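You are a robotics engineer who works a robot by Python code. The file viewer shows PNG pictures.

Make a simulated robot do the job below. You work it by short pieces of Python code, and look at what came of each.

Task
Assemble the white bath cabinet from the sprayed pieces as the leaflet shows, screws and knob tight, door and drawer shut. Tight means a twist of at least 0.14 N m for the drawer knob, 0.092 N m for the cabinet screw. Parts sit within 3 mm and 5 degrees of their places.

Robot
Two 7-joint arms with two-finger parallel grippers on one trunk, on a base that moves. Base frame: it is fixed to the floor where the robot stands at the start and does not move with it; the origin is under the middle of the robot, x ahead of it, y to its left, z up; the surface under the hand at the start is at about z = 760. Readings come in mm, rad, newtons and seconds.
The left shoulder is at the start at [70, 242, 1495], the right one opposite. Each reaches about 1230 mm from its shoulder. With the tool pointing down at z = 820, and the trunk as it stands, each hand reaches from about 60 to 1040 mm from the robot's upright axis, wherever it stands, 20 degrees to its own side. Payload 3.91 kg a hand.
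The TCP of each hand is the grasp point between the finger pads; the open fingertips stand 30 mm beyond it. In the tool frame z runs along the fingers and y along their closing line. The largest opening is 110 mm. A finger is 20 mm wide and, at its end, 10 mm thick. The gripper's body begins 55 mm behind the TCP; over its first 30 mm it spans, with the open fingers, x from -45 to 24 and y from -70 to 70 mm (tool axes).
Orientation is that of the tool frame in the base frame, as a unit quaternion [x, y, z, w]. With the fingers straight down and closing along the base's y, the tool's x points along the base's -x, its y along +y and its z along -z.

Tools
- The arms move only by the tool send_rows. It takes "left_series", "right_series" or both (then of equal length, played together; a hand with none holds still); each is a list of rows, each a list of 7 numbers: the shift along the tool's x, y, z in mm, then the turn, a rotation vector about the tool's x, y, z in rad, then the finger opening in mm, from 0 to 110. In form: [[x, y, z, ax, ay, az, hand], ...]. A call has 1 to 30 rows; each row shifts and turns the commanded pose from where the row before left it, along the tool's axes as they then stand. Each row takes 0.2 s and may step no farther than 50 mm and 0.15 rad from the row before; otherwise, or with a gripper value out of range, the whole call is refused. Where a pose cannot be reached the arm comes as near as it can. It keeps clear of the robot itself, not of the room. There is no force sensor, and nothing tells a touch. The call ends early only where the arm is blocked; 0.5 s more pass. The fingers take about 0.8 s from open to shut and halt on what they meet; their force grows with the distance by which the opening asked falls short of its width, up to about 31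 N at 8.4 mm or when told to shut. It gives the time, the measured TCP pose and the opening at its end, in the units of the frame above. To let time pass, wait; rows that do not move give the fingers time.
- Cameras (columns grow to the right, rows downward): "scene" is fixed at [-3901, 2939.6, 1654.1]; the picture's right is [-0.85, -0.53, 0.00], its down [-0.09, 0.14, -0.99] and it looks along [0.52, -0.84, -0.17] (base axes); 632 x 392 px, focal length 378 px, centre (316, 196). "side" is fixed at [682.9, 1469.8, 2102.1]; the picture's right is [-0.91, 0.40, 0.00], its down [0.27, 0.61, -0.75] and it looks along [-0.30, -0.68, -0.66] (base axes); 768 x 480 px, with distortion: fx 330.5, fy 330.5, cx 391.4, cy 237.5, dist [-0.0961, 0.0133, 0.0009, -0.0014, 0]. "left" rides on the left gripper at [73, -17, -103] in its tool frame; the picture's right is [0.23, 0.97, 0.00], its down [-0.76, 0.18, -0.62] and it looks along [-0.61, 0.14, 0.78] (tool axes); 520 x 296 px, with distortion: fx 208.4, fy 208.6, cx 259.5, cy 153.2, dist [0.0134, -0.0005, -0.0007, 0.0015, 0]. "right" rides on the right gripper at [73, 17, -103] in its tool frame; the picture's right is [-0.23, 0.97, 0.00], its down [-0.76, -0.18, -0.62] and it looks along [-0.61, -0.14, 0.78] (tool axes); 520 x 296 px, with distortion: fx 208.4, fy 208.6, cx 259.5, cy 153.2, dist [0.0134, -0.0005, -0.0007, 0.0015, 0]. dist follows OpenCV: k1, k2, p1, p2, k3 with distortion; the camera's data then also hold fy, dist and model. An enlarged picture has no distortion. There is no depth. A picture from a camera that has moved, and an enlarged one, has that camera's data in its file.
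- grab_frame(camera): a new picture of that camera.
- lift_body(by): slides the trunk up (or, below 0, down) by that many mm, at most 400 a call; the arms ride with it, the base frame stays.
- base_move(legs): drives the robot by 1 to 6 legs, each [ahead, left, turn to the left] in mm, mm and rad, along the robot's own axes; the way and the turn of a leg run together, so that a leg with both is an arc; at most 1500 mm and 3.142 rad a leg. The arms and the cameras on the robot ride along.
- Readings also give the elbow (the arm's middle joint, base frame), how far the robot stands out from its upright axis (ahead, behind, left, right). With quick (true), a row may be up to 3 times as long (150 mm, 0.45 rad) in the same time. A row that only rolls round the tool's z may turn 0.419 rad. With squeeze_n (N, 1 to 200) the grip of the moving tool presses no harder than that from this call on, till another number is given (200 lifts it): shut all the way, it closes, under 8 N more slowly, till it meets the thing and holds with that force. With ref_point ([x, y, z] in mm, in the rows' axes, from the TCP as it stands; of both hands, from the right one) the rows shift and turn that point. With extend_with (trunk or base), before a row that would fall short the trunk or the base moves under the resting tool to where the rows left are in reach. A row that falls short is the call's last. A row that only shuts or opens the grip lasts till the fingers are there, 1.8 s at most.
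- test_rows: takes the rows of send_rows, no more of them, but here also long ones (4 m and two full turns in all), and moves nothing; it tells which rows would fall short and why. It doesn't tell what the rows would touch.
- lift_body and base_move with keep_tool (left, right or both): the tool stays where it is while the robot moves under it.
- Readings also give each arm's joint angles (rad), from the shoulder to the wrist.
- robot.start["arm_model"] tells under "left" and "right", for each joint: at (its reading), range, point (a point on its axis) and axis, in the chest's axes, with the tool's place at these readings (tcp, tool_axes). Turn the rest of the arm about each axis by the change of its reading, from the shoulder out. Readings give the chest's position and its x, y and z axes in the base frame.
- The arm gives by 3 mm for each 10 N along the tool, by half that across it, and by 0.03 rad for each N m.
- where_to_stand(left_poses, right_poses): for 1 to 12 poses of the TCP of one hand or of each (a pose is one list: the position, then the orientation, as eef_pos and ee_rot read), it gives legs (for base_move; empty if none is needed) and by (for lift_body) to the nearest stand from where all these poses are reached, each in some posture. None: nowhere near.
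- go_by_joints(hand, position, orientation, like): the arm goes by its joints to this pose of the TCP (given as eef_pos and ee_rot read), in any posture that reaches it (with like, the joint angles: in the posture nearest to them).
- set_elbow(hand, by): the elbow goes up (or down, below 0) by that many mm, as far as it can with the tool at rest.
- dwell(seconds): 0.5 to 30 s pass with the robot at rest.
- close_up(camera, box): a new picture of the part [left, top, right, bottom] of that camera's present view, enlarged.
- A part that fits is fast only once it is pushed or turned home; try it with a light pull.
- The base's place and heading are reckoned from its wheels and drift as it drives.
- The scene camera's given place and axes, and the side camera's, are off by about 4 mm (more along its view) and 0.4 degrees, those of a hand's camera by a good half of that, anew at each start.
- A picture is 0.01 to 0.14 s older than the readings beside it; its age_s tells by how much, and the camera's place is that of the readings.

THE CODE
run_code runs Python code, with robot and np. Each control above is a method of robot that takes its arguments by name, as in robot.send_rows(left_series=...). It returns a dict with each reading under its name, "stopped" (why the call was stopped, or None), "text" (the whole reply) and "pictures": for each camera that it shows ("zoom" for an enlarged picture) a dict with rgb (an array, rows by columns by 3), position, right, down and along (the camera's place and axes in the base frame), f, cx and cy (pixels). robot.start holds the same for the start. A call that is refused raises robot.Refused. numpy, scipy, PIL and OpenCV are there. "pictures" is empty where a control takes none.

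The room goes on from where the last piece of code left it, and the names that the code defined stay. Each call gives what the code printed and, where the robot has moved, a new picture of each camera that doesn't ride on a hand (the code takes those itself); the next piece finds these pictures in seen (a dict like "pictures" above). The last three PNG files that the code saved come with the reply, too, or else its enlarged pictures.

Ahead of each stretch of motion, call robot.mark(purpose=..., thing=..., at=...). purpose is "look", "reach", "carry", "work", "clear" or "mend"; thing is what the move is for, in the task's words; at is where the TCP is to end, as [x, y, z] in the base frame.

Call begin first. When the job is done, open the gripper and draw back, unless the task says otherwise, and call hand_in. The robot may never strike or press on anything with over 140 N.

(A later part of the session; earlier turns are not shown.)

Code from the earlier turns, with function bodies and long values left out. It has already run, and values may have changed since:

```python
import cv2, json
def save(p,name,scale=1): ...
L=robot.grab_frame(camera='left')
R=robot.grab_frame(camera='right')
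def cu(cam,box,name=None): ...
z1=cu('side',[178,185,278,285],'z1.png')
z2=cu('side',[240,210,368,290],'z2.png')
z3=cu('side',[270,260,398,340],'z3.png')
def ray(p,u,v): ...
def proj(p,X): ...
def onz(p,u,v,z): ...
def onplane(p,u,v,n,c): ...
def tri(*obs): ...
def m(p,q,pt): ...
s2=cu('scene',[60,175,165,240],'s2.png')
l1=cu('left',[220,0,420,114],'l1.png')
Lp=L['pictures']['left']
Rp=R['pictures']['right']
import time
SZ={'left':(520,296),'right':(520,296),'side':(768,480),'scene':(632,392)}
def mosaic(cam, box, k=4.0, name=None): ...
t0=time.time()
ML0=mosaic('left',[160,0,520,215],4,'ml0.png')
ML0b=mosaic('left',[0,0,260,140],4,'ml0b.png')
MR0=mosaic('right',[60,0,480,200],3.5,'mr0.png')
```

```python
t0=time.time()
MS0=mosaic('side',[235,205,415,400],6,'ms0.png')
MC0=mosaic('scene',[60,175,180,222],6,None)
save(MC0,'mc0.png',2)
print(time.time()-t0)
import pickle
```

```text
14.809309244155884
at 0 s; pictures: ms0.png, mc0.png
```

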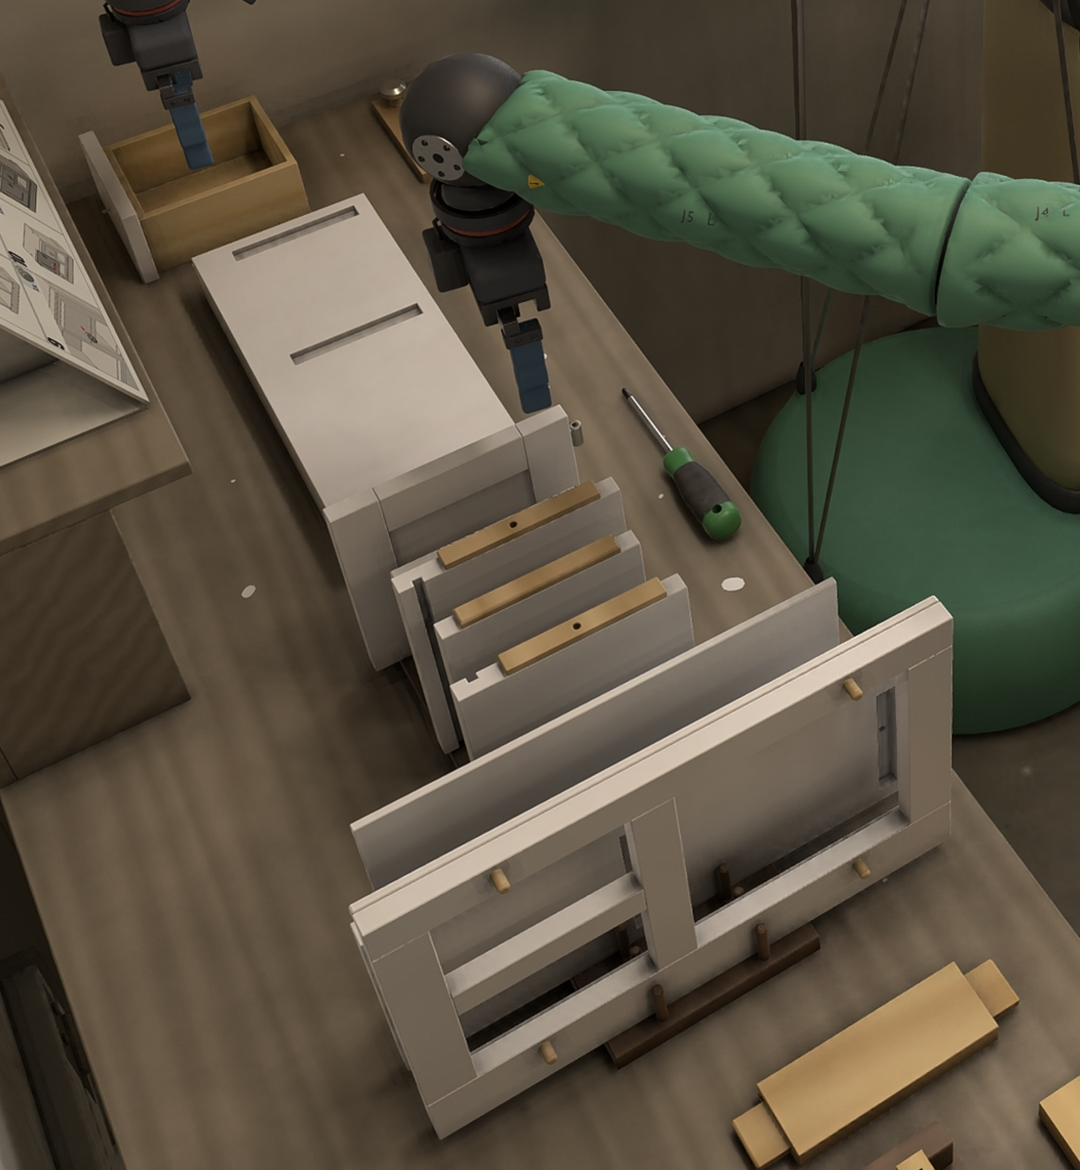

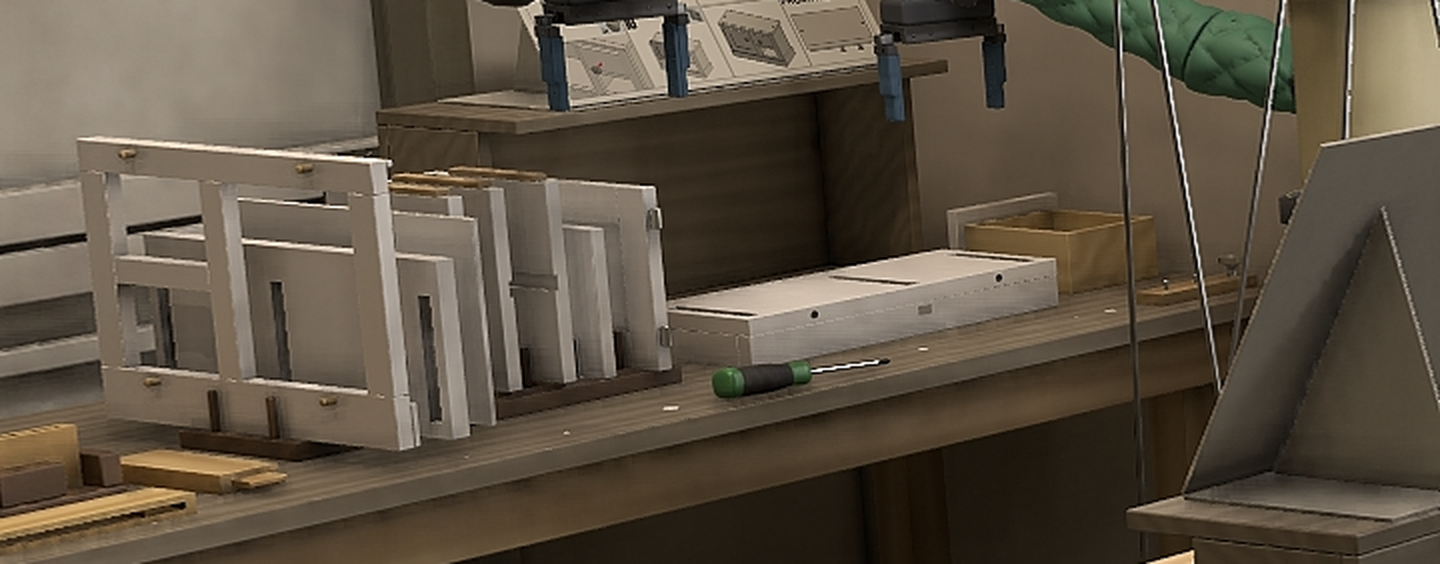

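```python
open('vis.py','w').write('''
import numpy as np, cv2
from scipy.spatial.transform import Rotation as Rot
from scipy.optimize import least_squares
from PIL import Image
CAL={c:np.zeros(6) for c in ('left','right','side','scene')}   # rotvec (mrad), shift (mm), camera axes
def cpose(p,cal=None):
    c=(cal or CAL)[p['cam']]
    if 'R' in p: R=p['R']
    else:
        R=np.array([p['right'],p['down'],p['along']],float).T
        U,_,V=np.linalg.svd(R); R=U@V; p['R']=R
    o=np.array(p['position'],float)+R@c[3:]
    R=R@Rot.from_rotvec(c[:3]*1e-3).as_matrix()
    d=p.get('dp')
    if d is not None:
        o=o+d[3:]; R=Rot.from_rotvec(d[:3]*1e-3).as_matrix()@R
    return o,R
def P(p,X,cal=None):
    o,R=cpose(p,cal); q=(np.asarray(X,float)-o)@R
    return np.stack([p['cx']+p['f']*q[...,0]/q[...,2],p['cy']+p['f']*q[...,1]/q[...,2]],-1)
def RAY(p,u,v,cal=None):
    o,R=cpose(p,cal); d=R@np.array([(u-p['cx'])/p['f'],(v-p['cy'])/p['f'],1.]); return o,d/np.linalg.norm(d)
def ONP(p,u,v,n,X0):
    o,d=RAY(p,u,v); n=np.array(n,float); return o+d*((np.array(X0)-o)@n)/(d@n)
def ONZ(p,u,v,z): return ONP(p,u,v,[0,0,1],[0,0,z])
def TRI(*obs):
    A=np.zeros((3,3));b=np.zeros(3);rs=[]
    for p,u,v in obs:
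        o,d=RAY(p,u,v); M=np.eye(3)-np.outer(d,d); A+=M;b+=M@o; rs.append((o,M))
    X=np.linalg.solve(A,b)
    return X,[round(float(np.linalg.norm(M@(X-o))),2) for o,M in rs]
def Rz(a): return Rot.from_euler('z',a,degrees=True).as_matrix()
def Ry(a): return Rot.from_euler('y',a,degrees=True).as_matrix()
def Rx(a): return Rot.from_euler('x',a,degrees=True).as_matrix()
def enh(a,gam=0.75):
    a=a.astype(np.float32); lo,hi=np.percentile(a,0.3),np.percentile(a,99.8)
    return (np.clip((a-lo)/max(hi-lo,1),0,1)**gam*255).astype(np.uint8)
def crop(p,box,k,name,segs=(),pts=(),e=True,tick=True):
    l,t,r,b=[int(x) for x in box]
    M=np.array([[k,0,-l*k],[0,k,-t*k]],float)
    a=cv2.warpAffine(p['rgb'],M,(int((r-l)*k),int((b-t)*k)),flags=cv2.INTER_CUBIC,borderMode=cv2.BORDER_REPLICATE)
    if e: a=enh(a)
    a=np.ascontiguousarray(a)
    f=lambda q:(int(round((q[0]-l)*k*16)),int(round((q[1]-t)*k*16)))
    for s in segs:
        col=s[2] if len(s)>2 else (255,0,0)
        if np.all(np.abs(np.array(s[:2]))<2e4): cv2.line(a,f(s[0]),f(s[1]),col,1,cv2.LINE_AA,4)
    for q in pts: cv2.circle(a,f(q),3*16,(0,255,0),1,cv2.LINE_AA,4)
    if tick:
        st=10 if k>=4 else 20 if k>=2.5 else 50 if k>=1.3 else 100
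        for x in range(-(-l//st)*st,r,st):
            cv2.line(a,(int((x-l)*k),0),(int((x-l)*k),7),(255,255,0),1); cv2.putText(a,str(x),(int((x-l)*k)+1,18),0,0.35,(255,255,0),1,cv2.LINE_AA)
        for y in range(-(-t//st)*st,b,st):
            cv2.line(a,(0,int((y-t)*k)),(7,int((y-t)*k)),(255,255,0),1); cv2.putText(a,str(y),(8,int((y-t)*k)+4),0,0.35,(255,255,0),1,cv2.LINE_AA)
    if name: Image.fromarray(a).save(name)
    return a
def boxedges(lo,hi):
    x0,y0,z0=lo;x1,y1,z1=hi;E=[]
    for y in(y0,y1):
        for z in(z0,z1):E.append(([x0,y,z],[x1,y,z]))
    for x in(x0,x1):
        for z in(z0,z1):E.append(([x,y0,z],[x,y1,z]))
        for y in(y0,y1):E.append(([x,y,z0],[x,y,z1]))
    return np.array(E,float)
def psegs(p,E,col=(255,0,0)):
    o,R=cpose(p);out=[]
    for a,b in np.asarray(E,float):
        za,zb=(a-o)@R[:,2],(b-o)@R[:,2]
        if za<15 and zb<15: continue
        if za<15: a=a+(b-a)*(15-za)/(zb-za)
        if zb<15: b=b+(a-b)*(15-zb)/(za-zb)
        out.append((P(p,a),P(p,b),col))
    return out
def edge(p,a,b,w=4,sg=1.0,pol=0,trim=0.08):
    # refine a straight edge between pixels a and b; gives two points on it and the rms
    if 'g' not in p: p['g']=cv2.GaussianBlur(p['rgb'].astype(np.float32),(0,0),0.7)
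    a=np.array(a,float);b=np.array(b,float);Ln=np.linalg.norm(b-a);t=(b-a)/Ln;n=np.array([-t[1],t[0]])
    s=np.arange(Ln*trim,Ln*(1-trim),1.0);o=np.arange(-w-2,w+2.01,0.25)
    Q=a+s[:,None,None]*t+o[None,:,None]*n
    I=cv2.remap(p['g'],Q[...,0].astype(np.float32),Q[...,1].astype(np.float32),cv2.INTER_CUBIC,borderMode=cv2.BORDER_REPLICATE)
    from scipy.ndimage import gaussian_filter1d as gf, map_coordinates as mc
    D=gf(gf(I,1.5,axis=0),sg*2,axis=1,order=1)
    G=np.linalg.norm(D,axis=2) if pol==0 else np.maximum(pol*D.mean(2),0)
    G=np.sqrt(G)
    best=None;fr=(s-s[0])/max(s[-1]-s[0],1e-6);cand=np.arange(-w,w+.01,0.25)
    o0,o1=np.meshgrid(cand,cand,indexing='ij')
    idx=np.rint((o0[...,None]+(o1-o0)[...,None]*fr-o[0])/0.25).astype(int)
    sc=G[np.arange(len(s)),idx].mean(-1)
    i,j=np.unravel_index(sc.argmax(),sc.shape);c=cand[i]+(cand[j]-cand[i])*fr
    pk=[]
    for r in range(len(s)):
        m=np.abs(o-c[r])<=1.3;g=G[r][m]**4;g=g-g.min()
        pk.append((o[m]*g).sum()/max(g.sum(),1e-12) if g.sum()>0 else c[r])
    pk=np.array(pk);wt=np.ones(len(s))
    for it in range(4):
        cf=np.polyfit(fr,pk,1,w=wt);r=pk-np.polyval(cf,fr);wt=1/np.sqrt(1+(r/0.3)**2)
    return a+s[0]*t+np.polyval(cf,0)*n,a+s[-1]*t+np.polyval(cf,1)*n,float(np.sqrt(np.mean(r**2)))
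def lres(p,A,B,q,cal=None):
    # pixel distances of the points q from the picture of line AB
    o,R=cpose(p,cal);n=np.cross((np.asarray(A,float)-o)@R,(np.asarray(B,float)-o)@R)
    q=np.atleast_2d(np.array(q,float));h=np.c_[(q[:,0]-p['cx'])/p['f'],(q[:,1]-p['cy'])/p['f'],np.ones(len(q))]
    return h@n/np.hypot(n[0],n[1])*p['f']
def fit(fun,init,prior={},loss='soft_l1',show=True):
    keys=list(init);sz=[np.size(init[k]) for k in keys];ix=np.cumsum([0]+sz)
    un=lambda x:{k:(x[ix[i]:ix[i+1]] if np.ndim(init[k]) else x[ix[i]]) for i,k in enumerate(keys)}
    def F(x):
        v=un(x);r=[np.ravel(a) for a in fun(v)]
        for k,(m,s) in prior.items(): r.append(np.ravel((v[k]-np.array(m))/np.array(s)))
        return np.concatenate(r)
    x0=np.concatenate([np.ravel(init[k]).astype(float) for k in keys])
    def J(x):
        f0=F(x);return np.stack([(F(x+1e-3*e)-f0)/1e-3 for e in np.eye(len(x))],1)
    s=least_squares(F,x0,jac=J,loss=loss,f_scale=2.0,max_nfev=60)
    sd=np.sqrt(np.abs(np.diag(np.linalg.pinv(s.jac.T@s.jac))))
    v=un(s.x);e=un(sd)
    if show:
        for k in keys: print(k,np.round(v[k],2).tolist(),'+-',np.round(e[k],2).tolist())
        print('rms',round(float(np.sqrt(np.mean(s.fun**2))),2),'max',round(float(np.abs(s.fun).max()),2))
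    return v
''')
exec(open('vis.py').read())
np.set_printoptions(precision=2,suppress=True,linewidth=150)
C=lambda u,v:(MC0,u/2,v/2)
OB={
'rs_nm':[(ML0,811,287),(MS0,611,478)],'rs_np':[(ML0,869,292),(MS0,619,489)],'rs_fm':[(ML0,635,771),(MS0,390,573)],'rs_fp':[(ML0,675,773),(MS0,397,586)],
'dv_nm':[(ML0,1005,345),(MS0,631,532)],'dv_np':[(ML0,1061,348),(MS0,639,545)],
'ls_nm':[(ML0,1241,318),(MS0,677,574)],'ls_np':[(ML0,1294,322),(MS0,687,588)],'ls_fp':[(ML0,956,786),(MS0,459,700)],'ls_hole':[(ML0,1090,600),(MS0,577,626)],
'do_nm':[(ML0,367,211),(MS0,559,405),C(656,186)],'do_np':[(ML0,427,215),(MS0,568,416)],'do_fm':[(ML0,345,743),(MS0,323,511)],'do_fp':[(ML0,383,746),(MS0,331,523)],
'b_spot1':[(ML0,142,551),(MS0,248,591)],'b_spot2':[(MR0,1264,158),(MS0,233,481)],
'ba_fr':[(MR0,699,303),(MS0,193,259)],'ba_nr':[(MS0,363,194),C(1056,258)],'ba_nl':[(ML0b,774,95),C(750,319)],
'm1_fm':[(MR0,695,209),(MS0,232,253)],'m1_fp':[(MR0,734,192),(MS0,237,261)],
'm2_nm':[(ML0b,171,91),(MS0,417,304)],'m2_np':[(ML0b,212,94),(MS0,423,312)],'m2_fm':[(ML0b,318,392),(MS0,290,355)],'m2_fp':[(ML0b,351,394),(MS0,295,364)],
'dr_np':[(MR0,362,20),(MS0,297,163),C(1070,233)],'dr_nm':[(MR0,66,189),(MS0,254,97),C(1157,216)],
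'fr_np':[(MS0,952,619),C(370,162)],'fr_fp':[(MS0,361,935),C(78,141)],'fr_npb':[(MS0,950,838),C(398,450)],
'b_spot3':[(MS0,733,583),C(671,408)],'knob':[(MS0,393,89),C(1229,259)],
'tipL':[(MS0,537.5,408),C(560,110)],'tipR':[(MS0,201,166),C(896,121)],
}
init={k:TRI(*o)[0] for k,o in OB.items()}
for c in CAL: init[c]=np.zeros(6)
pri={'left':(0,[2.5]*3+[1.5]*3),'right':(0,[2.5]*3+[1.5]*3),'side':(0,[5]*3+[3,3,6]),'scene':(0,[5]*3+[3,3,6]),
 'tipL':([554.2,481,1047.3],[1.5,3,1.5]),'tipR':([737.7,14,968],[1.5,3,1.5])}
for k in OB:
    if k.startswith('b_'): pri[k]=([0,0,760],[1e4,1e4,2])
def fun(v):
    return [(P(p,v[k],v)-[a,b])/(1.2) for k,o in OB.items() for p,a,b in o]
v=fit(fun,init,pri)
for c in CAL: CAL[c]=v[c].copy()
V0=v
```

```text
rs_nm [516.94, 511.24, 983.03] +- [1.09, 1.34, 1.5]
rs_np [514.72, 524.46, 984.02] +- [1.1, 1.36, 1.48]
rs_fm [681.43, 536.38, 986.8] +- [1.28, 1.38, 1.42]
rs_fp [678.74, 550.22, 987.3] +- [1.3, 1.41, 1.42]
dv_nm [518.68, 564.74, 982.72] +- [1.11, 1.43, 1.45]
dv_np [516.27, 578.47, 982.83] +- [1.12, 1.45, 1.45]
ls_nm [500.08, 614.2, 983.71] +- [1.14, 1.52, 1.45]
ls_np [498.01, 627.94, 983.12] +- [1.15, 1.54, 1.46]
ls_fp [664.12, 654.54, 984.64] +- [1.2, 1.54, 1.43]
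ls_hole [577.3, 633.14, 990.22] +- [1.15, 1.53, 1.42]
do_nm [529.05, 407.27, 962.95] +- [1.09, 1.23, 1.6]
do_np [526.41, 421.68, 963.65] +- [1.1, 1.24, 1.71]
do_fm [715.94, 437.81, 962.69] +- [1.26, 1.33, 1.47]
do_fp [712.94, 452.18, 963.84] +- [1.28, 1.33, 1.47]
b_spot1 [794.4, 315.75, 760.38] +- [1.39, 1.63, 1.58]
b_spot2 [785.94, 189.36, 759.83] +- [1.3, 1.67, 1.31]
ba_fr [773.17, -53.21, 812.01] +- [1.35, 1.53, 1.98]
ba_nr [607.2, -79.06, 813.22] +- [1.57, 2.89, 2.5]
ba_nl [543.61, 314.96, 811.97] +- [1.36, 1.47, 2.97]
m1_fm [738.02, -46.59, 811.96] +- [1.25, 1.5, 2.02]
m1_fp [735.13, -31.22, 813.78] +- [1.23, 1.48, 1.94]
m2_nm [593.74, 93.4, 813.87] +- [1.36, 3.8, 3.93]
m2_np [590.84, 109.57, 815.85] +- [1.35, 3.58, 3.83]
m2_fm [712.12, 112.7, 814.69] +- [1.48, 2.64, 2.65]
m2_fp [709.77, 127.35, 814.9] +- [1.47, 2.54, 2.63]
dr_np [657.84, -132.04, 829.13] +- [1.17, 1.71, 2.18]
dr_nm [678.16, -257.13, 828.0] +- [1.28, 2.79, 2.73]
fr_np [359.45, 767.68, 1045.64] +- [1.68, 1.92, 2.29]
fr_fp [752.95, 829.06, 1044.18] +- [1.49, 2.02, 2.9]
fr_npb [359.05, 767.21, 778.22] +- [1.96, 2.0, 2.63]
b_spot3 [423.9, 470.76, 760.08] +- [1.69, 1.96, 1.59]
knob [542.93, -252.8, 795.74] +- [1.74, 3.29, 2.8]
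tipL [554.87, 482.19, 1046.85] +- [1.04, 1.63, 1.24]
tipR [737.87, 13.61, 968.07] +- [1.1, 1.89, 1.24]
left [1.14, -0.51, 0.54, -0.47, -1.61, -3.5] +- [2.26, 2.06, 1.9, 1.2, 1.2, 1.34]
right [-1.04, 0.7, 1.03, 0.87, 0.72, 1.07] +- [2.41, 2.34, 2.24, 1.36, 1.18, 1.34]
side [-2.53, 2.25, -0.08, -0.06, 1.82, -0.07] +- [1.72, 1.6, 2.33, 2.48, 2.6, 4.29]
scene [0.22, -2.02, -0.66, -0.24, 0.0, 0.14] +- [1.48, 0.74, 2.8, 2.98, 2.97, 5.71]
rms 0.47 max 3.09
at 0 s; pictures: none, as the robot has not moved
```

```python
YAW=9.0
def toB(X): return np.asarray(X,float)@Rz(YAW)
def frB(X): return np.asarray(X,float)@Rz(YAW).T
for nm,X in dict(wall1=ONZ(MS0,700,425,0),wall2=ONZ(MS0,935,318,0),bend=ONZ(MS0,280,128,760),bend2=ONZ(MS0,365,95,760),bfront=ONZ(MS0,700,430,760),bfront2=ONZ(MS0,1000,830,760),bback=ONZ(MS0,60,980,760),
   standfoot=ONZ(MS0,189,698,760),standfootR=ONZ(MR0,638,558,760),standtop=TRI((MS0,188,462),C(518,123))[0],leafcorner=TRI((MS0,148,402),C(520,107))[0],
   bk_n=TRI((MS0,835,580),C(473,218))[0], top_n=ONP(MC0,447/2,259/2,frB([1,0,0]),V0['fr_np']),
   drv_tip=TRI((MS0,625,391),C(889,360))[0],drv_end=TRI((MS0,727,533),C(713,383))[0]).items():
    print(nm,X,toB(X))
for k in OB: print(k,toB(V0[k]))
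open('mot.py','w').write('''
from scipy.spatial.transform import Slerp
DOWN=np.diag([-1.,1,-1])
ST={}
def q2R(q): return Rot.from_quat(q).as_matrix()
def upd(r):
    for k,v in r.items():
        if k not in('pictures',): ST[k]=v
def meas(h): return np.array(ST[h+'_eef_pos'],float),q2R(ST[h+'_ee_rot'])
def rv(R): return Rot.from_matrix(R).as_rotvec()
def Rv(v): return Rot.from_rotvec(v).as_matrix()
def ang(A,B): return np.linalg.norm(rv(A.T@B))
def plan(h,wps,v=42,w=0.13,blend=45,acc=2.0,start=None):
    # wps: (pos,R,opening[,speed of that leg]); gives one pose a row on a rounded, eased path
    p,R,g=start or CMD[h];K=[(np.array(p,float),R,g,v)]
    for q in wps:
        K.append((K[-1][0] if q[0] is None else np.array(q[0],float),K[-1][1] if q[1] is None else q[1],K[-1][2] if q[2] is None else q[2],q[3] if len(q)>3 else v))
    n=len(K)-1
    def lin(i,t): 
        a,b=K[i],K[i+1];return a[0]+(b[0]-a[0])*t,a[1]@Rv(rv(a[1].T@b[1])*t),a[2]+(b[2]-a[2])*t
    def mix(a,b,t): return a[0]+(b[0]-a[0])*t,a[1]@Rv(rv(a[1].T@b[1])*t),a[2]+(b[2]-a[2])*t
    Ls=[max(np.linalg.norm(K[i+1][0]-K[i][0]),200*ang(K[i][1],K[i+1][1]),1e-6) for i in range(n)]
    bl=blend if np.ndim(blend) else [blend]*n
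    D=[];Vs=[]
    for i in range(n):
        t0=min(bl[i-1]/Ls[i],0.5 if i<n-1 else 0.9) if i>0 else 0;t1=1-min(bl[i]/Ls[i],0.5 if i>0 else 0.9) if i<n-1 else 1
        for t in np.linspace(t0,t1,40): D.append(lin(i,t));Vs.append(K[i+1][3])
        if i<n-1:
            a=lin(i,t1);b=K[i+1][:3];c=lin(i+1,min(bl[i]/Ls[i+1],0.5 if i+1<n-1 else 0.9))
            for t in np.linspace(0,1,30)[1:-1]: D.append(mix(mix(a,b,t),mix(b,c,t),t));Vs.append(K[i+1][3]*(1-t)+K[i+2][3]*t)
    ds=np.array([max(np.linalg.norm(D[i+1][0]-D[i][0]),ang(D[i][1],D[i+1][1])*v/w,abs(D[i+1][2]-D[i][2])*0.05,1e-9) for i in range(len(D)-1)])
    vv=np.array(Vs,float);a=v/acc;vv[0]=vv[-1]=0
    for i in range(1,len(vv)): vv[i]=min(vv[i],np.sqrt(vv[i-1]**2+2*a*ds[i-1]))
    for i in range(len(vv)-2,-1,-1): vv[i]=min(vv[i],np.sqrt(vv[i+1]**2+2*a*ds[i]))
    T=np.r_[0,np.cumsum(2*ds/np.maximum(vv[1:]+vv[:-1],1e-9))];N=max(1,int(np.ceil(T[-1]-1e-6)));out=[]
    for t in np.linspace(0,T[-1],N+1)[1:]:
        i=min(np.searchsorted(T,t,side='right')-1,len(D)-2);out.append(mix(D[i],D[i+1],min(1,(t-T[i])/max(T[i+1]-T[i],1e-12))))
    out[-1]=K[-1][:3]
    return out
def torows(h,poses,start=None):
    p,R,g=start or CMD[h];rows=[]
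    for q,S,k in poses:
        rows.append([*map(float,R.T@(q-p)),*map(float,rv(R.T@S)),float(np.clip(k,0,110))]);p,R=q,S
    return rows
def status(hs=('left','right')):
    for h in hs:
        p,R=meas(h);print(h,'pos',p,'B',toB(p),'err',p-CMD[h][0],'rot err mrad',np.round(rv(R@CMD[h][1].T)*1e3,1),'w',ST[h+'_width'],'q',ST[h+'_joint angles'],'elbow',ST[h+'_elbow'])
def run(left=None,right=None,**kw):
    S={h:list(s) for h,s in(('left',left),('right',right)) if s is not None}
    N=max(len(s) for s in S.values())
    for s in S.values(): s+=[s[-1]]*(N-len(s))
    nc=int(np.ceil(N/30));cuts=np.linspace(0,N,nc+1).astype(int)
    for a,b in zip(cuts[:-1],cuts[1:]):
        r=robot.send_rows(**{h+'_series':torows(h,s[a:b]) for h,s in S.items()},**kw);upd(r)
        for h,s in S.items(): CMD[h]=s[b-1]
        if r['stopped']:
            print('STOPPED',r['text']);status(S);raise RuntimeError('stopped')
    print('t',ST['t'],'rows',N);status(S)
    return r
def test(left=None,right=None,start={}):
    S={h:list(s) for h,s in(('left',left),('right',right)) if s is not None}
    N=max(len(s) for s in S.values())
    for s in S.values(): s+=[s[-1]]*(N-len(s))
    ix=np.unique(np.rint(np.linspace(0,N-1,min(N,30))).astype(int))
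    r=robot.test_rows(**{h+'_series':torows(h,[s[i] for i in ix]) for h,s in S.items()});print('test',N,r['text'])
    return r
def grip(h,g,**kw):
    p,R,_=CMD[h];return run(**{h:[(p,R,g)]},**kw)
def mark(purpose,thing,at): robot.mark(purpose=purpose,thing=thing,at=[round(float(x),1) for x in at])
''')
exec(open('mot.py').read())
upd(robot.start)
CMD={h:(meas(h)[0],DOWN.copy(),110.) for h in('left','right')}
pl=plan('left',[([598.5,530.6,1045],Rz(9)@DOWN,38)])
pr=plan('right',[([520,-215,1010],Rz(55)@DOWN,110)])
r=test(pl,pr);print(r.keys())
```

```text
wall1 [ 226.96 -375.15    0.  ] [ 165.48 -406.04    0.  ]
wall2 [-161.81 -434.96    0.  ] [-227.86 -404.3     0.  ]
bend [ 662.34 -283.59  760.  ] [ 609.83 -383.71  760.  ]
bend2 [ 568.68 -302.94  760.  ] [ 514.29 -388.17  760.  ]
bfront [394.04 298.38 760.  ] [435.87 233.06 760.  ]
bfront2 [317.65 766.57 760.  ] [433.66 707.44 760.  ]
bback [972.02 604.07 760.  ] [1054.55  444.57  760.  ]
standfoot [854.69 402.09 760.  ] [907.07 263.44 760.  ]
standfootR [ 939.39 -130.26  760.  ] [ 907.45 -275.6   760.  ]
standtop [ 794.42  393.79 1006.28] [ 846.25  264.67 1006.28]
leafcorner [ 813.13  367.56 1029.73] [ 860.62  235.83 1029.73]
bk_n [399.53 658.29 976.39] [497.58 587.68 976.39]
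top_n [369.98 701.19 946.15] [475.12 634.68 946.15]
drv_tip [442.12 229.68 765.4 ] [472.6  157.69 765.4 ]
drv_end [414.52 433.02 778.71] [477.16 362.85 778.71]
rs_nm [590.56 424.08 983.03]
rs_np [590.42 437.49 984.02]
rs_fm [756.95 423.18 986.8 ]
rs_fp [756.46 437.26 987.3 ]
dv_nm [600.64 476.65 982.72]
dv_np [600.4  490.59 982.83]
ls_nm [590.   528.41 983.71]
ls_np [590.11 542.3  983.12]
ls_fp [758.34 542.59 984.64]
ls_hole [669.24 535.04 990.22]
do_nm [586.25 319.49 962.95]
do_np [585.89 334.14 963.65]
do_fm [775.62 320.42 962.69]
do_fp [774.9  335.09 963.84]
b_spot1 [834.01 187.6  760.38]
b_spot2 [805.89  64.08 759.83]
ba_fr [ 755.32 -173.51  812.01]
ba_nr [ 587.35 -173.07  813.22]
ba_nl [586.19 226.04 811.97]
m1_fm [ 721.64 -161.47  811.96]
m1_fp [ 721.2  -145.84  813.78]
m2_nm [601.04  -0.63 813.87]
m2_np [600.7   15.79 815.85]
m2_fm [720.98  -0.09 814.69]
m2_fp [720.96  14.75 814.9 ]
dr_np [ 629.08 -233.33  829.13]
dr_nm [ 629.59 -360.05  828.  ]
fr_np [ 475.12  702.   1045.64]
fr_fp [ 873.37  701.07 1044.18]
fr_npb [474.65 701.6  778.22]
b_spot3 [492.32 398.65 760.08]
knob [ 496.7  -334.62  795.74]
tipL [ 623.47  389.45 1046.85]
tipR [ 730.92 -101.99  968.07]
test 10 every row is in reach
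dict_keys(['stopped', 'text', 'every row is in reach', 'pictures'])
at 0 s; pictures: scene, side
```

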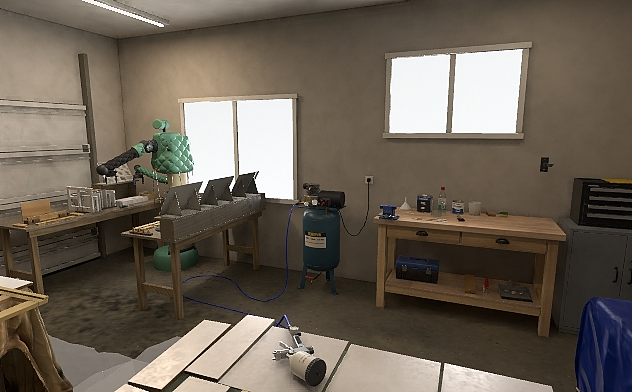

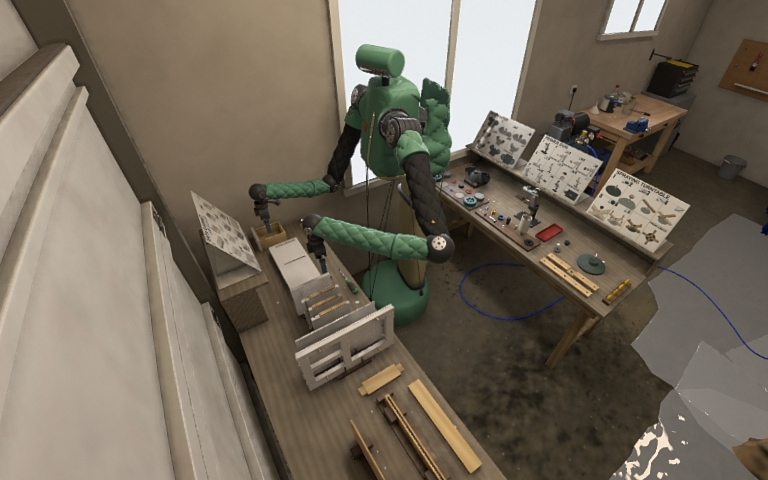

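```python
open('kin.py','w').write('''
AM=robot.start['arm_model']
def fk(h,q,chest=None):
    m=AM[h];R=np.eye(3);t=np.zeros(3);pts=[];ax=[]
    for i in range(7):
        a=np.array(m['axis'][i],float);a/=np.linalg.norm(a);p=np.array(m['point'][i],float)
        pts.append(R@p+t);ax.append(R@a)
        Ri=Rv(a*(q[i]-m['at'][i]));t=R@(p-Ri@p)+t;R=R@Ri
    T=np.array(m['tool_axes'],float).T;U,_,V=np.linalg.svd(T);T=U@V
    cp,cR=chest or getchest()
    return cp+cR@(R@np.array(m['tcp'])+t),cR@R@T,np.array(pts)@cR.T+cp,np.array(ax)@cR.T
def getchest():
    cR=np.array(ST['chest axes'],float).T;U,_,V=np.linalg.svd(cR)
    return np.array(ST['chest position'],float)+[0,0,-8.5],U@V
def iks(h,q,p,R,chest=None,it=25):
    q=np.array(q,float);rg=np.array(AM[h]['range'])
    for k in range(it):
        p0,R0,pts,ax=fk(h,q,chest);e=np.r_[(p-p0)/1000,rv(R@R0.T)*0.3]
        if np.linalg.norm(e)<1e-4: break
        J=np.r_[np.cross(ax,p0-pts).T/1000,ax.T*0.3];W=np.ones(7)
        for _ in range(3):
            dq=W*((J*W).T@np.linalg.solve((J*W)@(J*W).T+1e-4*np.eye(6),e))
            bad=((q+dq>rg[:,1])&(dq>0))|((q+dq<rg[:,0])&(dq<0))
            if not bad.any(): break
            W[bad]=0
        q=np.clip(q+dq*min(1,0.2/max(np.abs(dq).max(),1e-9)),rg[:,0],rg[:,1])
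    return q,np.linalg.norm(e)*1000
def sim(h,poses,q=None,chest=None,every=0):
    q=np.array(ST[h+'_joint angles'] if q is None else q,float);worst=0;E=[]
    for i,(p,R,g) in enumerate(poses):
        q,e=iks(h,q,p,R,chest);worst=max(worst,e);pts=fk(h,q,chest)[2];E.append(toB(pts[3]))
        if every and i%every==0: print('  ',i,q,'elbowB',E[-1],round(e,1))
    E=np.array(E);print(h,'end q',q,'elbowB',E[-1].round(),'min',E.min(0).round(),'worst',round(worst,1))
    return q
''')
exec(open('kin.py').read())
for h in('left','right'):
    p,R,pts,ax=fk(h,ST[h+'_joint angles']);print(p,pts[3],pts[5])
sp=robot.start['pictures']['side']
for uv in[(440,195),(600,318),(668,250)]: print('bench behind',toB(onz(sp,*uv,760)))
for uv in[(363,285),(430,300),(400,324)]: print('base',toB(onz(sp,*uv,120)))
def TB(z,x):
    z=np.array(z,float);z/=np.linalg.norm(z);x=np.array(x,float);x=x-z*(x@z);x/=np.linalg.norm(x)
    return Rz(YAW)@np.c_[x,np.cross(z,x),z]
DB=Rz(YAW)@DOWN
for bx in (0,-80):
  print('stand',bx)
  ch=(frB([bx+10,225,1486.3]),Rz(9))
  qs={}
  for h in('left','right'):
    q=np.array(ST[h+'_joint angles']);c0=getchest()
    for t in np.linspace(0,1,10):
        q,e=iks(h,q,CMD[h][0],CMD[h][1],(c0[0]*(1-t)+ch[0]*t,Rz(9*t)))
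    qs[h]=q;print(h,q,toB(fk(h,q,ch)[2][3]))
  def S(h,q,st,wps,**k):
    ps=plan(h,wps,start=st);return sim(h,ps,q,ch,**k),ps[-1]
  q,s=S('left',qs['left'],CMD['left'],[(frB([673,430,964]),DB,30)])
  q,s=S('left',q,s,[(frB([671,-153,1000]),DB,30)])
  q,s=S('left',q,s,[(frB([680,585,960]),DB,30)])
  q,s=S('left',q,s,[(frB([745,26,1150]),Rz(-90)@DB,30)])
  q,s=S('left',q,s,[(frB([675,627,930]),DB,30)])
  q,s=S('left',q,s,[(frB([675,627,1150]),DB,30),(frB([607,60,1020]),TB([1,0,0],[0,1,0]),30)])
  q,s=S('left',q,s,[(frB([450,-70,912]),TB([1,0,0],[0,1,0]),30)])
  q,s=S('right',qs['right'],CMD['right'],[(frB([500,-250,1010]),Rz(45)@DB,30)])
```

```text
[ 547.52  418.98 1075.86] [ 151.76  726.35 1253.56] [ 546.39  418.74 1265.88]
[731.07 -48.16 995.91] [ 313.37 -256.92 1002.82] [ 730.17  -48.57 1185.93]
bench behind [-463.17 -126.02  760.  ]
bench behind [-464.96 1145.    760.  ]
bench behind [-1324.29  1119.58   760.  ]
base [ 178.54 -186.11  120.  ]
base [-170.48  214.21  120.  ]
base [135.37 266.52 120.  ]
stand 0
left [ 0.56  0.55 -0.82  2.06  0.85 -1.96  0.88] [ 348.47  720.88 1102.47]
right [ 0.3   0.42 -0.13  1.73  0.48 -1.97  0.36] [ 254.51 -238.08 1024.58]
left end q [ 0.48  0.64 -0.78  1.84  0.79 -1.72  0.79] elbowB [ 303.  764. 1104.] min [ 303.  725. 1103.] worst 0.0
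left end q [ 0.75 -0.28 -1.06  1.16  0.54 -1.76  1.11] elbowB [ 433.  283. 1129.] min [ 308.  283. 1064.] worst 0.0
left end q [ 0.42  0.83 -0.67  1.79  0.9  -1.61  0.61] elbowB [ 253.  847. 1154.] min [ 253.  296. 1065.] worst 0.0
left end q [ 1.03  0.07 -1.14  1.48  0.98 -1.85 -0.36] elbowB [ 543.  469. 1224.] min [ 259.  469. 1138.] worst 0.0
left end q [ 0.39  0.88 -0.68  1.74  0.92 -1.53  0.55] elbowB [ 236.  864. 1165.] min [ 236.  480. 1142.] worst 0.0
left end q [ 0.91  0.2  -1.87  1.79 -0.7  -1.77  0.22] elbowB [ 488.  537. 1153.] min [ 237.  537. 1143.] worst 0.1
left end q [ 0.68 -0.08 -1.99  1.52 -0.81 -1.9   0.26] elbowB [ 397.  387. 1063.] min [ 397.  387. 1063.] worst 0.1
right end q [-0.2   0.81  0.03  2.14  0.82 -1.8  -0.39] elbowB [  35. -414. 1112.] min [  35. -414. 1025.] worst 0.1
stand -80
left [ 0.65  0.5  -0.82  1.88  0.85 -1.92  0.78] [ 308.4   697.58 1118.81]
right [ 0.45  0.38 -0.17  1.53  0.44 -1.92  0.31] [ 243.78 -217.37 1048.98]
left end q [ 0.58  0.56 -0.78  1.65  0.8  -1.71  0.7 ] elbowB [ 274.  730. 1113.] min [ 274.  701. 1113.] worst 0.0
left end q [ 0.86 -0.33 -1.02  0.92  0.57 -1.66  1.  ] elbowB [ 384.  257. 1178.] min [ 278.  257. 1090.] worst 0.0
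left end q [ 0.54  0.74 -0.7   1.6   0.89 -1.62  0.52] elbowB [ 232.  808. 1149.] min [ 232.  271. 1092.] worst 0.0
left end q [ 1.09  0.02 -1.13  1.26  0.98 -1.78 -0.51] elbowB [ 479.  441. 1256.] min [ 237.  441. 1147.] worst 0.0
left end q [ 0.52  0.78 -0.71  1.55  0.91 -1.55  0.47] elbowB [ 216.  824. 1155.] min [ 216.  452. 1151.] worst 0.0
left end q [ 0.93  0.21 -1.81  1.68 -0.66 -1.63  0.25] elbowB [ 418.  539. 1166.] min [ 217.  539. 1159.] worst 0.1
left end q [ 0.72 -0.06 -1.92  1.45 -0.78 -1.78  0.29] elbowB [ 338.  396. 1078.] min [ 338.  396. 1078.] worst 0.1
right end q [ 0.01  0.77 -0.08  1.99  0.8  -1.84 -0.43] elbowB [  33. -395. 1094.] min [  33. -395. 1045.] worst 0.1
at 0 s; pictures: none, as the robot has not moved
```

```python
mark('reach','left side panel (stand square to the bench, clear of the wall)',CMD['left'][0])
r=robot.base_move(legs=[[-35,300,0.157]],keep_tool='both');upd(r);print(r['text']);status()
```

```text
t: 6.8
left_eef_pos: [556.6, 423.8, 1077.9]
left_ee_rot: [-0.004, 1.0, -0.002, 0.0]
left_width: 109.9
left_joint angles: [0.609, 0.41, -0.887, 1.998, 0.789, -1.986, 0.941]
left_elbow: [249.0, 781.7, 1092.3]
right_eef_pos: [741.7, -43.5, 998.3]
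right_ee_rot: [-0.002, 1.0, 0.001, -0.003]
right_width: 110.1
right_joint angles: [0.298, 0.452, -0.021, 1.674, 0.475, -1.95, 0.225]
right_elbow: [266.1, -133.2, 1041.2]
trunk travel left (down, up): [-940.0, 0.0]
robot x, y, heading: [-54.7, 295.9, 0.165]
stands out: [786.0, 270.0, 522.0, 559.0]
chest position: [-44.5, 294.4, 1494.4]
chest axes: [[0.9868, 0.1618, -0.0082], [-0.1618, 0.9868, 0.0015], [0.0083, -0.0002, 1.0]]
left pos [ 556.6  423.8 1077.9] B [ 616.04  331.51 1077.9 ] err [2.4 2.6 0.6] rot err mrad [-4.  0.  8.] w 109.9 q [0.609, 0.41, -0.887, 1.998, 0.789, -1.986, 0.941] elbow [249.0, 781.7, 1092.3]
right pos [741.7 -43.5 998.3] B [ 725.76 -158.99  998.3 ] err [4.  2.8 0.3] rot err mrad [2. 6. 4.] w 110.1 q [0.298, 0.452, -0.021, 1.674, 0.475, -1.95, 0.225] elbow [266.1, -133.2, 1041.2]
at 7 s; pictures: scene, side
```

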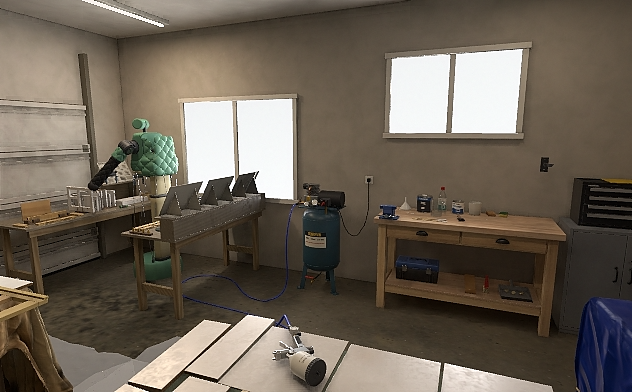

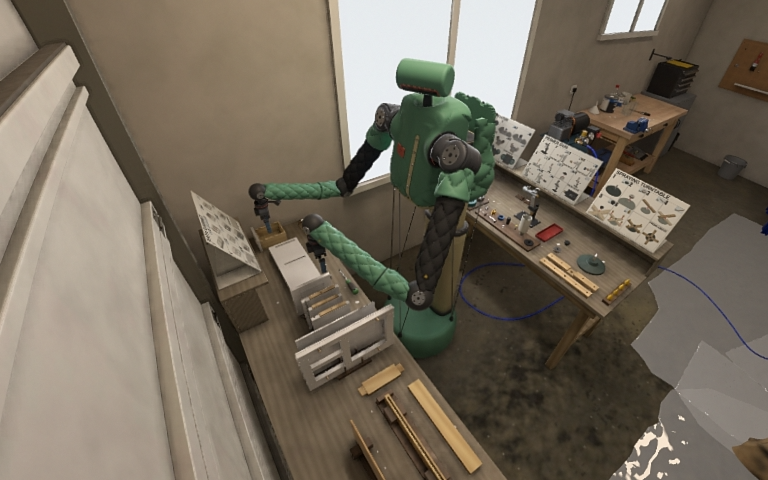

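```python
CMD={h:(meas(h)[0],meas(h)[1],110.) for h in('left','right')}
ML1=mosaic('left',[0,0,520,215],4,None)
MR1=mosaic('right',[60,0,480,200],3.5,None)
def track(p,q,uv,r=22,s=40,guess=None):
    u,v=map(int,uv);T=p['rgb'][max(v-r,0):v+r,max(u-r,0):u+r];ou,ov=u-max(u-r,0),v-max(v-r,0)
    g=np.rint(guess).astype(int);x0,y0=max(g[0]-r-s,0),max(g[1]-r-s,0)
    m=cv2.matchTemplate(q['rgb'][y0:g[1]+r+s,x0:g[0]+r+s],T,cv2.TM_CCOEFF_NORMED);_,c,_,l=cv2.minMaxLoc(m)
    return np.array([x0+l[0]+ou,y0+l[1]+ov],float),c
A=[];Bq=[]
for k,o in OB.items():
    for p,a,b in o:
        q=ML1 if p is ML0 or p is ML0b else MR1 if p is MR0 else None
        if q is None: continue
        uv,c=track(p,q,(a,b),guess=P(q,V0[k]))
        X0=ONZ(p,a,b,V0[k][2]);X1=ONZ(q,*uv,V0[k][2]);print(k,round(c,2),X1-X0)
def segd(a,b,lo,hi):
    Q=a+(b-a)*np.linspace(0,1,30)[:,None];return np.linalg.norm(np.maximum(np.maximum(np.array(lo)-Q,Q-np.array(hi)),0),axis=1).min()
OBST={'wall':([-2000,-900,0],[2000,-403,3000]),'bench':([433,-390,690],[1060,2000,760]),'stand':([846,-290,760],[1060,270,1030]),'leaflet':([880,-290,1030],[1060,270,1100]),'leaflet2':([930,-290,1100],[1060,270,1300]),
 'frame':([473,675,776],[875,715,1047]),'rack1':([585,315,760],[778,545,993]),'back':([495,580,776],[860,645,980]),'cab':([585,-175,760],[757,228,1030])}
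def sim(h,poses,q=None,chest=None,every=0):
    q=np.array(ST[h+'_joint angles'] if q is None else q,float);worst=0;cl={};Q=[]
    for i,(p,R,g) in enumerate(poses):
        q,e=iks(h,q,p,R,chest);worst=max(worst,e);pts=toB(fk(h,q,chest)[2]);Q.append(q)
        for n,(lo,hi) in OBST.items():
            d=min(segd(pts[1],pts[3],lo,hi)-68,segd(pts[3],pts[5],lo,hi)-58);cl[n]=min(cl.get(n,1e9),d)
        if every and i%every==0: print('  ',i,q,'elbowB',pts[3].round(),round(e,1))
    rg=np.array(AM[h]['range']);Q=np.array(Q);mg=np.minimum(Q-rg[:,0],rg[:,1]-Q).min(0)
    print(h,'end q',q,'elbowB',pts[3].round(),'worst',round(worst,1),'margin',{i+1:round(m,2) for i,m in enumerate(mg.tolist()) if m<0.15},'near',{n:int(d) for n,d in cl.items() if d<90})
    return q
def S(h,q,st,wps,**k):
    ps=plan(h,wps,start=st);return sim(h,ps,q,**k),ps[-1]
q,s=S('left',None,CMD['left'],[(frB([674,535,1050]),DB,36)])
q,s=S('left',q,s,[(frB([674,535,964]),DB,36)])
q,s=S('left',q,s,[(frB([674,535,1220]),DB,36)])
q,s=S('left',q,s,[(frB([671,206,1220]),DB,36),(frB([671,206,990]),DB,36)])
q,s=S('left',q,s,[(frB([671,-153,990]),DB,36)])
```

```text
rs_nm 0.64 [1.29 1.02 0.  ]
rs_np 0.96 [1.17 1.15 0.  ]
rs_fm 0.97 [0.85 2.7  0.  ]
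rs_fp 0.99 [0.76 2.63 0.  ]
dv_nm 0.67 [-0.51 -5.86  0.  ]
dv_np 0.83 [0.72 1.17 0.  ]
ls_nm 0.72 [ -0.41 -11.85   0.  ]
ls_np 0.83 [0.34 0.51 0.  ]
ls_fp 0.96 [0.56 2.58 0.  ]
ls_hole 0.98 [0.17 1.56 0.  ]
do_nm 0.99 [2.1  1.69 0.  ]
do_np 0.99 [2.02 1.63 0.  ]
do_fm 0.99 [2.56 3.57 0.  ]
do_fp 0.98 [2.   3.05 0.  ]
b_spot1 0.99 [2.91 4.59 0.  ]
b_spot2 0.98 [3.83 6.9  0.  ]
ba_fr 1.0 [ 5.89  5.92 -0.  ]
ba_nl 0.98 [2.85 2.46 0.  ]
m1_fm 0.99 [5.65 5.64 0.  ]
m1_fp 1.0 [5.56 5.66 0.  ]
m2_nm 1.0 [4.7 3.5 0. ]
m2_np 1.0 [4.6  3.48 0.  ]
m2_fm 1.0 [4.12 4.41 0.  ]
m2_fp 0.99 [ 4.02  4.4  -0.  ]
dr_np 0.94 [5.52 7.81 0.  ]
dr_nm 0.98 [6.97 4.5  0.  ]
left end q [ 0.54  0.68 -0.7   1.91  0.89 -1.84  0.78] elbowB [ 308.  859. 1131.] worst 0.1 margin {6: 0.03} near {'frame': 38}
left end q [ 0.48  0.66 -0.75  1.82  0.81 -1.71  0.74] elbowB [ 287.  850. 1110.] worst 0.0 margin {} near {'frame': 25}
left end q [ 0.79  0.74 -0.73  2.02  1.15 -2.    0.93] elbowB [ 373.  886. 1218.] worst 0.1 margin {6: 0.01} near {'frame': 30}
left end q [ 0.82  0.28 -1.21  1.66  0.86 -1.71  1.18] elbowB [ 455.  656. 1137.] worst 0.1 margin {6: 0.0} near {'frame': 25, 'cab': 89}
left end q [ 0.93 -0.39 -1.28  0.89  0.78 -1.57  1.19] elbowB [ 459.  300. 1206.] worst 0.1 margin {2: 0.01} near {'frame': 26, 'cab': 77}
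at 7 s; pictures: 104_zoom.png, 105_zoom.png, 106_zoom.png
```

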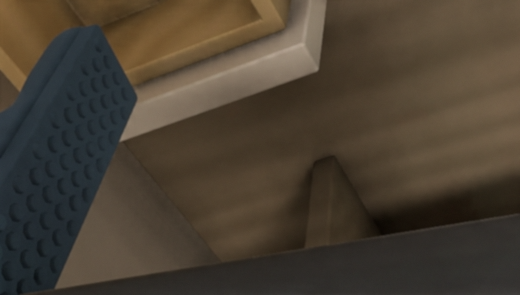

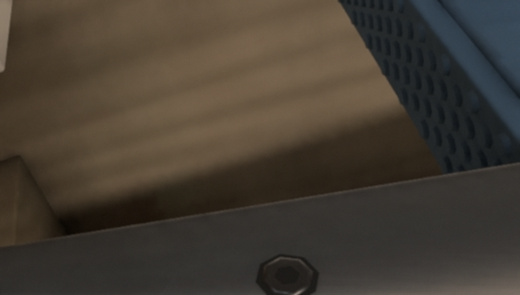

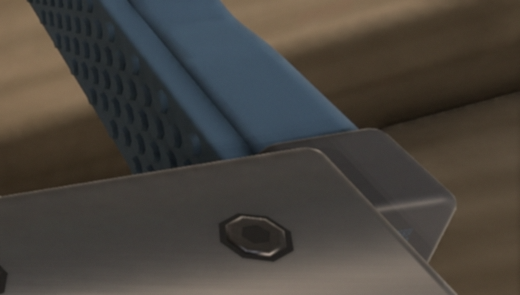

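```python
CAL['drift']=np.zeros(3)
def cpose(p,cal=None):
    cal=cal or CAL
    c=cal.get(p['cam'],CAL[p['cam']])
    if 'R' in p: R=p['R']
    else:
        R=np.array([p['right'],p['down'],p['along']],float).T
        U,_,V=np.linalg.svd(R); R=U@V; p['R']=R
    o=np.array(p['position'],float)+R@c[3:]
    R=R@Rv(c[:3]*1e-3)
    if p.get('old') or p['cam'] in('side','scene'):
        d=cal.get('drift',CAL['drift']);D=Rv([0,0,d[2]*1e-3]);o=D@(o-[650,200,0])+[650+d[0],200+d[1],0];R=D@R
    d=cal.get('dp_'+p.get('id',''),p.get('dp'))
    if d is not None:
        o=o+d[3:]; R=Rv(d[:3]*1e-3)@R
    return o,R
for p in(ML0,ML0b,MR0):p['old']=True
TR=[]
for k,o in OB.items():
    for p,a,b in o:
        q=ML1 if p is ML0 or p is ML0b else MR1 if p is MR0 else None
        if q is None: continue
        uv,c=track(p,q,(a,b),guess=P(q,V0[k]))
        if c>0.95: TR.append((p,a,b,q,uv,V0[k][2]))
def fun(v):
    CAL['drift']=v['drift'];return [(ONZ(p,a,b,z)-ONZ(q,*uv,z))[:2]/0.3 for p,a,b,q,uv,z in TR]
v=fit(fun,{'drift':np.zeros(3)});CAL['drift']=v['drift'].copy()
YAW=9.5;DB=Rz(YAW)@DOWN
d=CAL['drift'];V1={k:Rv([0,0,d[2]*1e-3])@(V0[k]-[650,200,0])+[650+d[0],200+d[1],0] for k in OB}
for k in('ls_nm','ls_np','ls_fp','ls_hole','ba_nl','ba_nr','ba_fr','m2_nm','m2_fm','m2_fp','m1_fm','m1_fp','rs_nm','rs_fm'):print(k,toB(V1[k]))
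mark('reach','left side panel',frB([674,530,1050]))
r=robot.set_elbow(hand='left',by=170);upd(r);print(r['text']);status()
```

```text
drift [3.76, 3.39, 8.07] +- [0.08, 0.12, 0.29]
rms 2.56 max 8.04
ls_nm [595.37 525.31 983.71]
ls_np [595.48 539.21 983.12]
ls_fp [763.71 539.38 984.64]
ls_hole [674.6  531.89 990.22]
ba_nl [591.35 222.94 811.97]
ba_nr [ 592.25 -176.17  813.22]
ba_fr [ 760.22 -176.72  812.01]
m2_nm [606.06  -3.74 813.87]
m2_fm [725.99  -3.27 814.69]
m2_fp [725.98  11.57 814.9 ]
m1_fm [ 726.55 -164.66  811.96]
m1_fp [ 726.12 -149.02  813.78]
rs_nm [595.85 420.98 983.03]
rs_fm [762.24 419.97 986.8 ]
t: 8.5
left_eef_pos: [557.0, 423.4, 1078.2]
left_ee_rot: [-0.003, 1.0, -0.001, 0.002]
left_width: 109.9
left_joint angles: [1.04, 0.585, -1.405, 2.0, 1.105, -1.62, 1.21]
left_elbow: [333.4, 878.7, 1262.2]
right_eef_pos: [742.0, -43.7, 998.4]
right_ee_rot: [-0.002, 1.0, 0.001, -0.003]
right_width: 110.1
right_joint angles: [0.297, 0.452, -0.019, 1.674, 0.475, -1.946, 0.223]
right_elbow: [265.1, -137.2, 1042.1]
trunk travel left (down, up): [-940.0, 0.0]
robot x, y, heading: [-54.7, 295.8, 0.165]
stands out: [786.0, 270.0, 591.0, 559.0]
chest position: [-42.7, 295.9, 1494.8]
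chest axes: [[0.9868, 0.1619, -0.0088], [-0.1619, 0.9868, 0.0013], [0.0089, 0.0001, 1.0]]
left pos [ 557.   423.4 1078.2] B [ 619.24  325.66 1078.2 ] err [ 0.4 -0.4  0.3] rot err mrad [ 2. -4. -2.] w 109.9 q [1.04, 0.585, -1.405, 2.0, 1.105, -1.62, 1.21] elbow [333.4, 878.7, 1262.2]
right pos [742.  -43.7 998.4] B [ 724.61 -165.57  998.4 ] err [ 0.3 -0.2  0.1] rot err mrad [0. 0. 0.] w 110.1 q [0.297, 0.452, -0.019, 1.674, 0.475, -1.946, 0.223] elbow [265.1, -137.2, 1042.1]
at 9 s; pictures: scene, side
```

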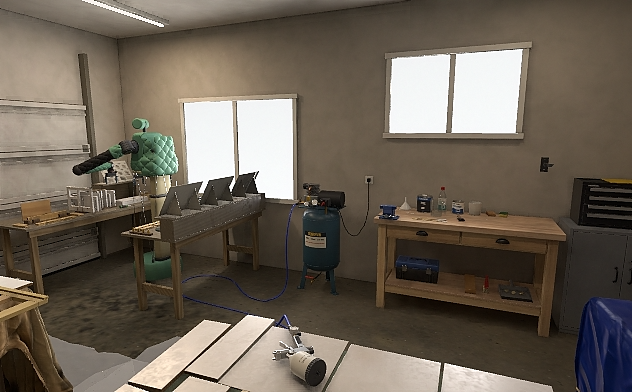

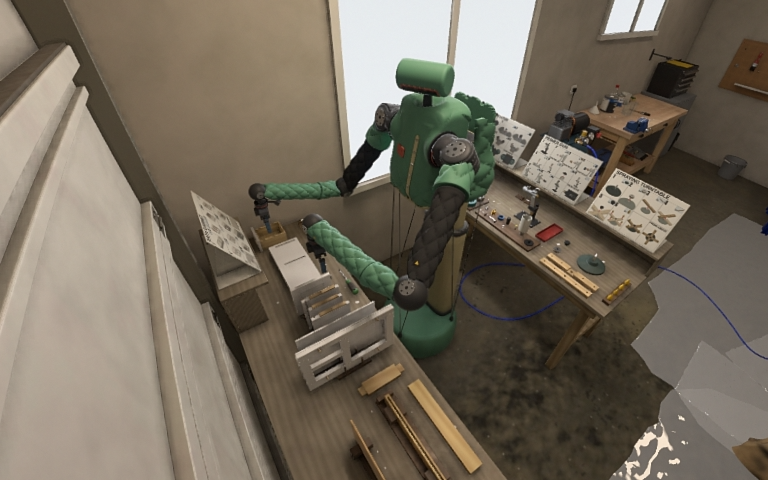

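```python
CMD['left']=(meas('left')[0],meas('left')[1],110.)
def OR(yaw=0,tilt=0,roll=0):
    # fingers down, tipped forward by tilt, then turned by yaw (bench frame); roll about the fingers
    return Rz(YAW+yaw)@Ry(-tilt)@DOWN@Rz(roll)
pl=plan('left',[(frB([679.5,532,1048]),DB,40)])
pr=plan('right',[(frB([490,-120,1000]),OR(35,18),110)])
sim('left',pl);q=sim('right',pr,every=2);test(pl,pr)
```

```text
left end q [ 1.01  0.89 -1.34  1.91  1.17 -1.48  1.  ] elbowB [ 385.  932. 1299.] worst 0.1 margin {} near {}
   0 [ 0.29  0.45 -0.03  1.69  0.48 -1.95  0.21] elbowB [ 241. -184. 1029.] 0.1
   2 [ 0.15  0.49  0.01  1.86  0.55 -1.89  0.09] elbowB [ 174. -204. 1020.] 0.0
   4 [-0.02  0.54  0.06  2.03  0.63 -1.79 -0.07] elbowB [  93. -227. 1021.] 0.0
   6 [-0.2   0.58  0.12  2.17  0.71 -1.67 -0.24] elbowB [   9. -246. 1035.] 0.0
   8 [-0.29  0.59  0.15  2.23  0.75 -1.61 -0.34] elbowB [ -30. -253. 1047.] 0.0
right end q [-0.29  0.59  0.15  2.23  0.75 -1.61 -0.34] elbowB [ -30. -253. 1047.] worst 0.1 margin {6: 0.05} near {'wall': 81, 'cab': 50}
test 9 every row is in reach
at 9 s; pictures: scene, side
```

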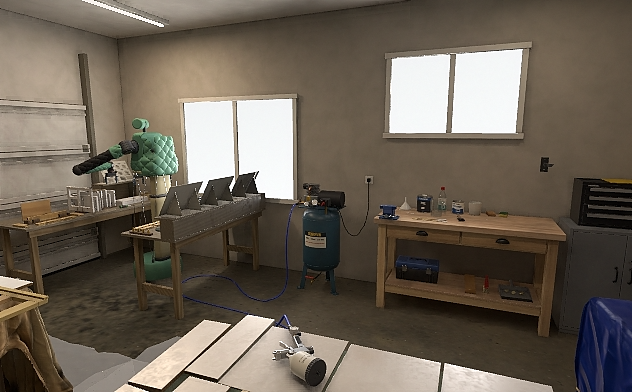

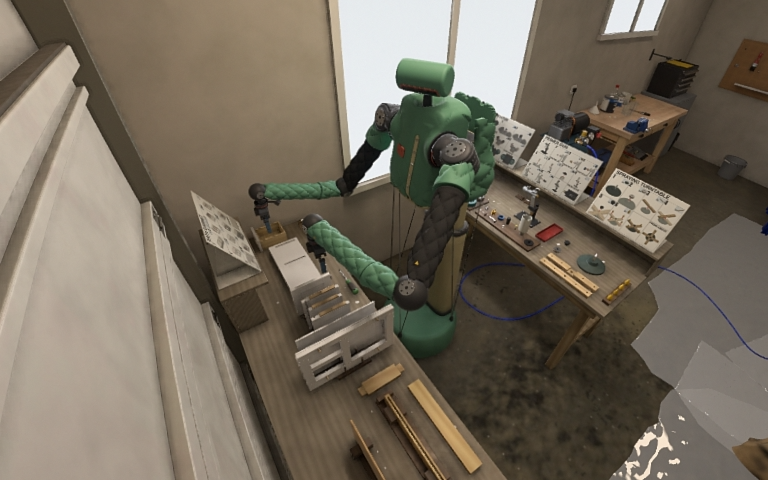

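```python
mark('reach','left side panel',pl[-1][0])
run(pl,pr)
ML2=mosaic('left',[0,0,520,215],3,'ml2.png')
MR2=mosaic('right',[0,0,520,215],3,'mr2.png')
```

```text
t 11.5 rows 9
left pos [ 580.5  637.6 1049.8] B [ 677.77  533.05 1049.8 ] err [-1.88  0.75  1.8 ] rot err mrad [-4.3  3.7  0.3] w 40.2 q [1.004, 0.887, -1.349, 1.925, 1.162, -1.478, 1.021] elbow [221.6, 987.2, 1302.7]
right pos [ 501.5  -37.4 1001.3] B [ 488.45 -119.66 1001.3 ] err [-1.59  0.08  1.3 ] rot err mrad [1.6 0.1 0.3] w 110.1 q [-0.332, 0.691, 0.117, 2.227, 0.799, -1.51, -0.272] elbow [8.1, -290.6, 1090.0]
at 11 s; pictures: scene, side, ml2.png, mr2.png
```

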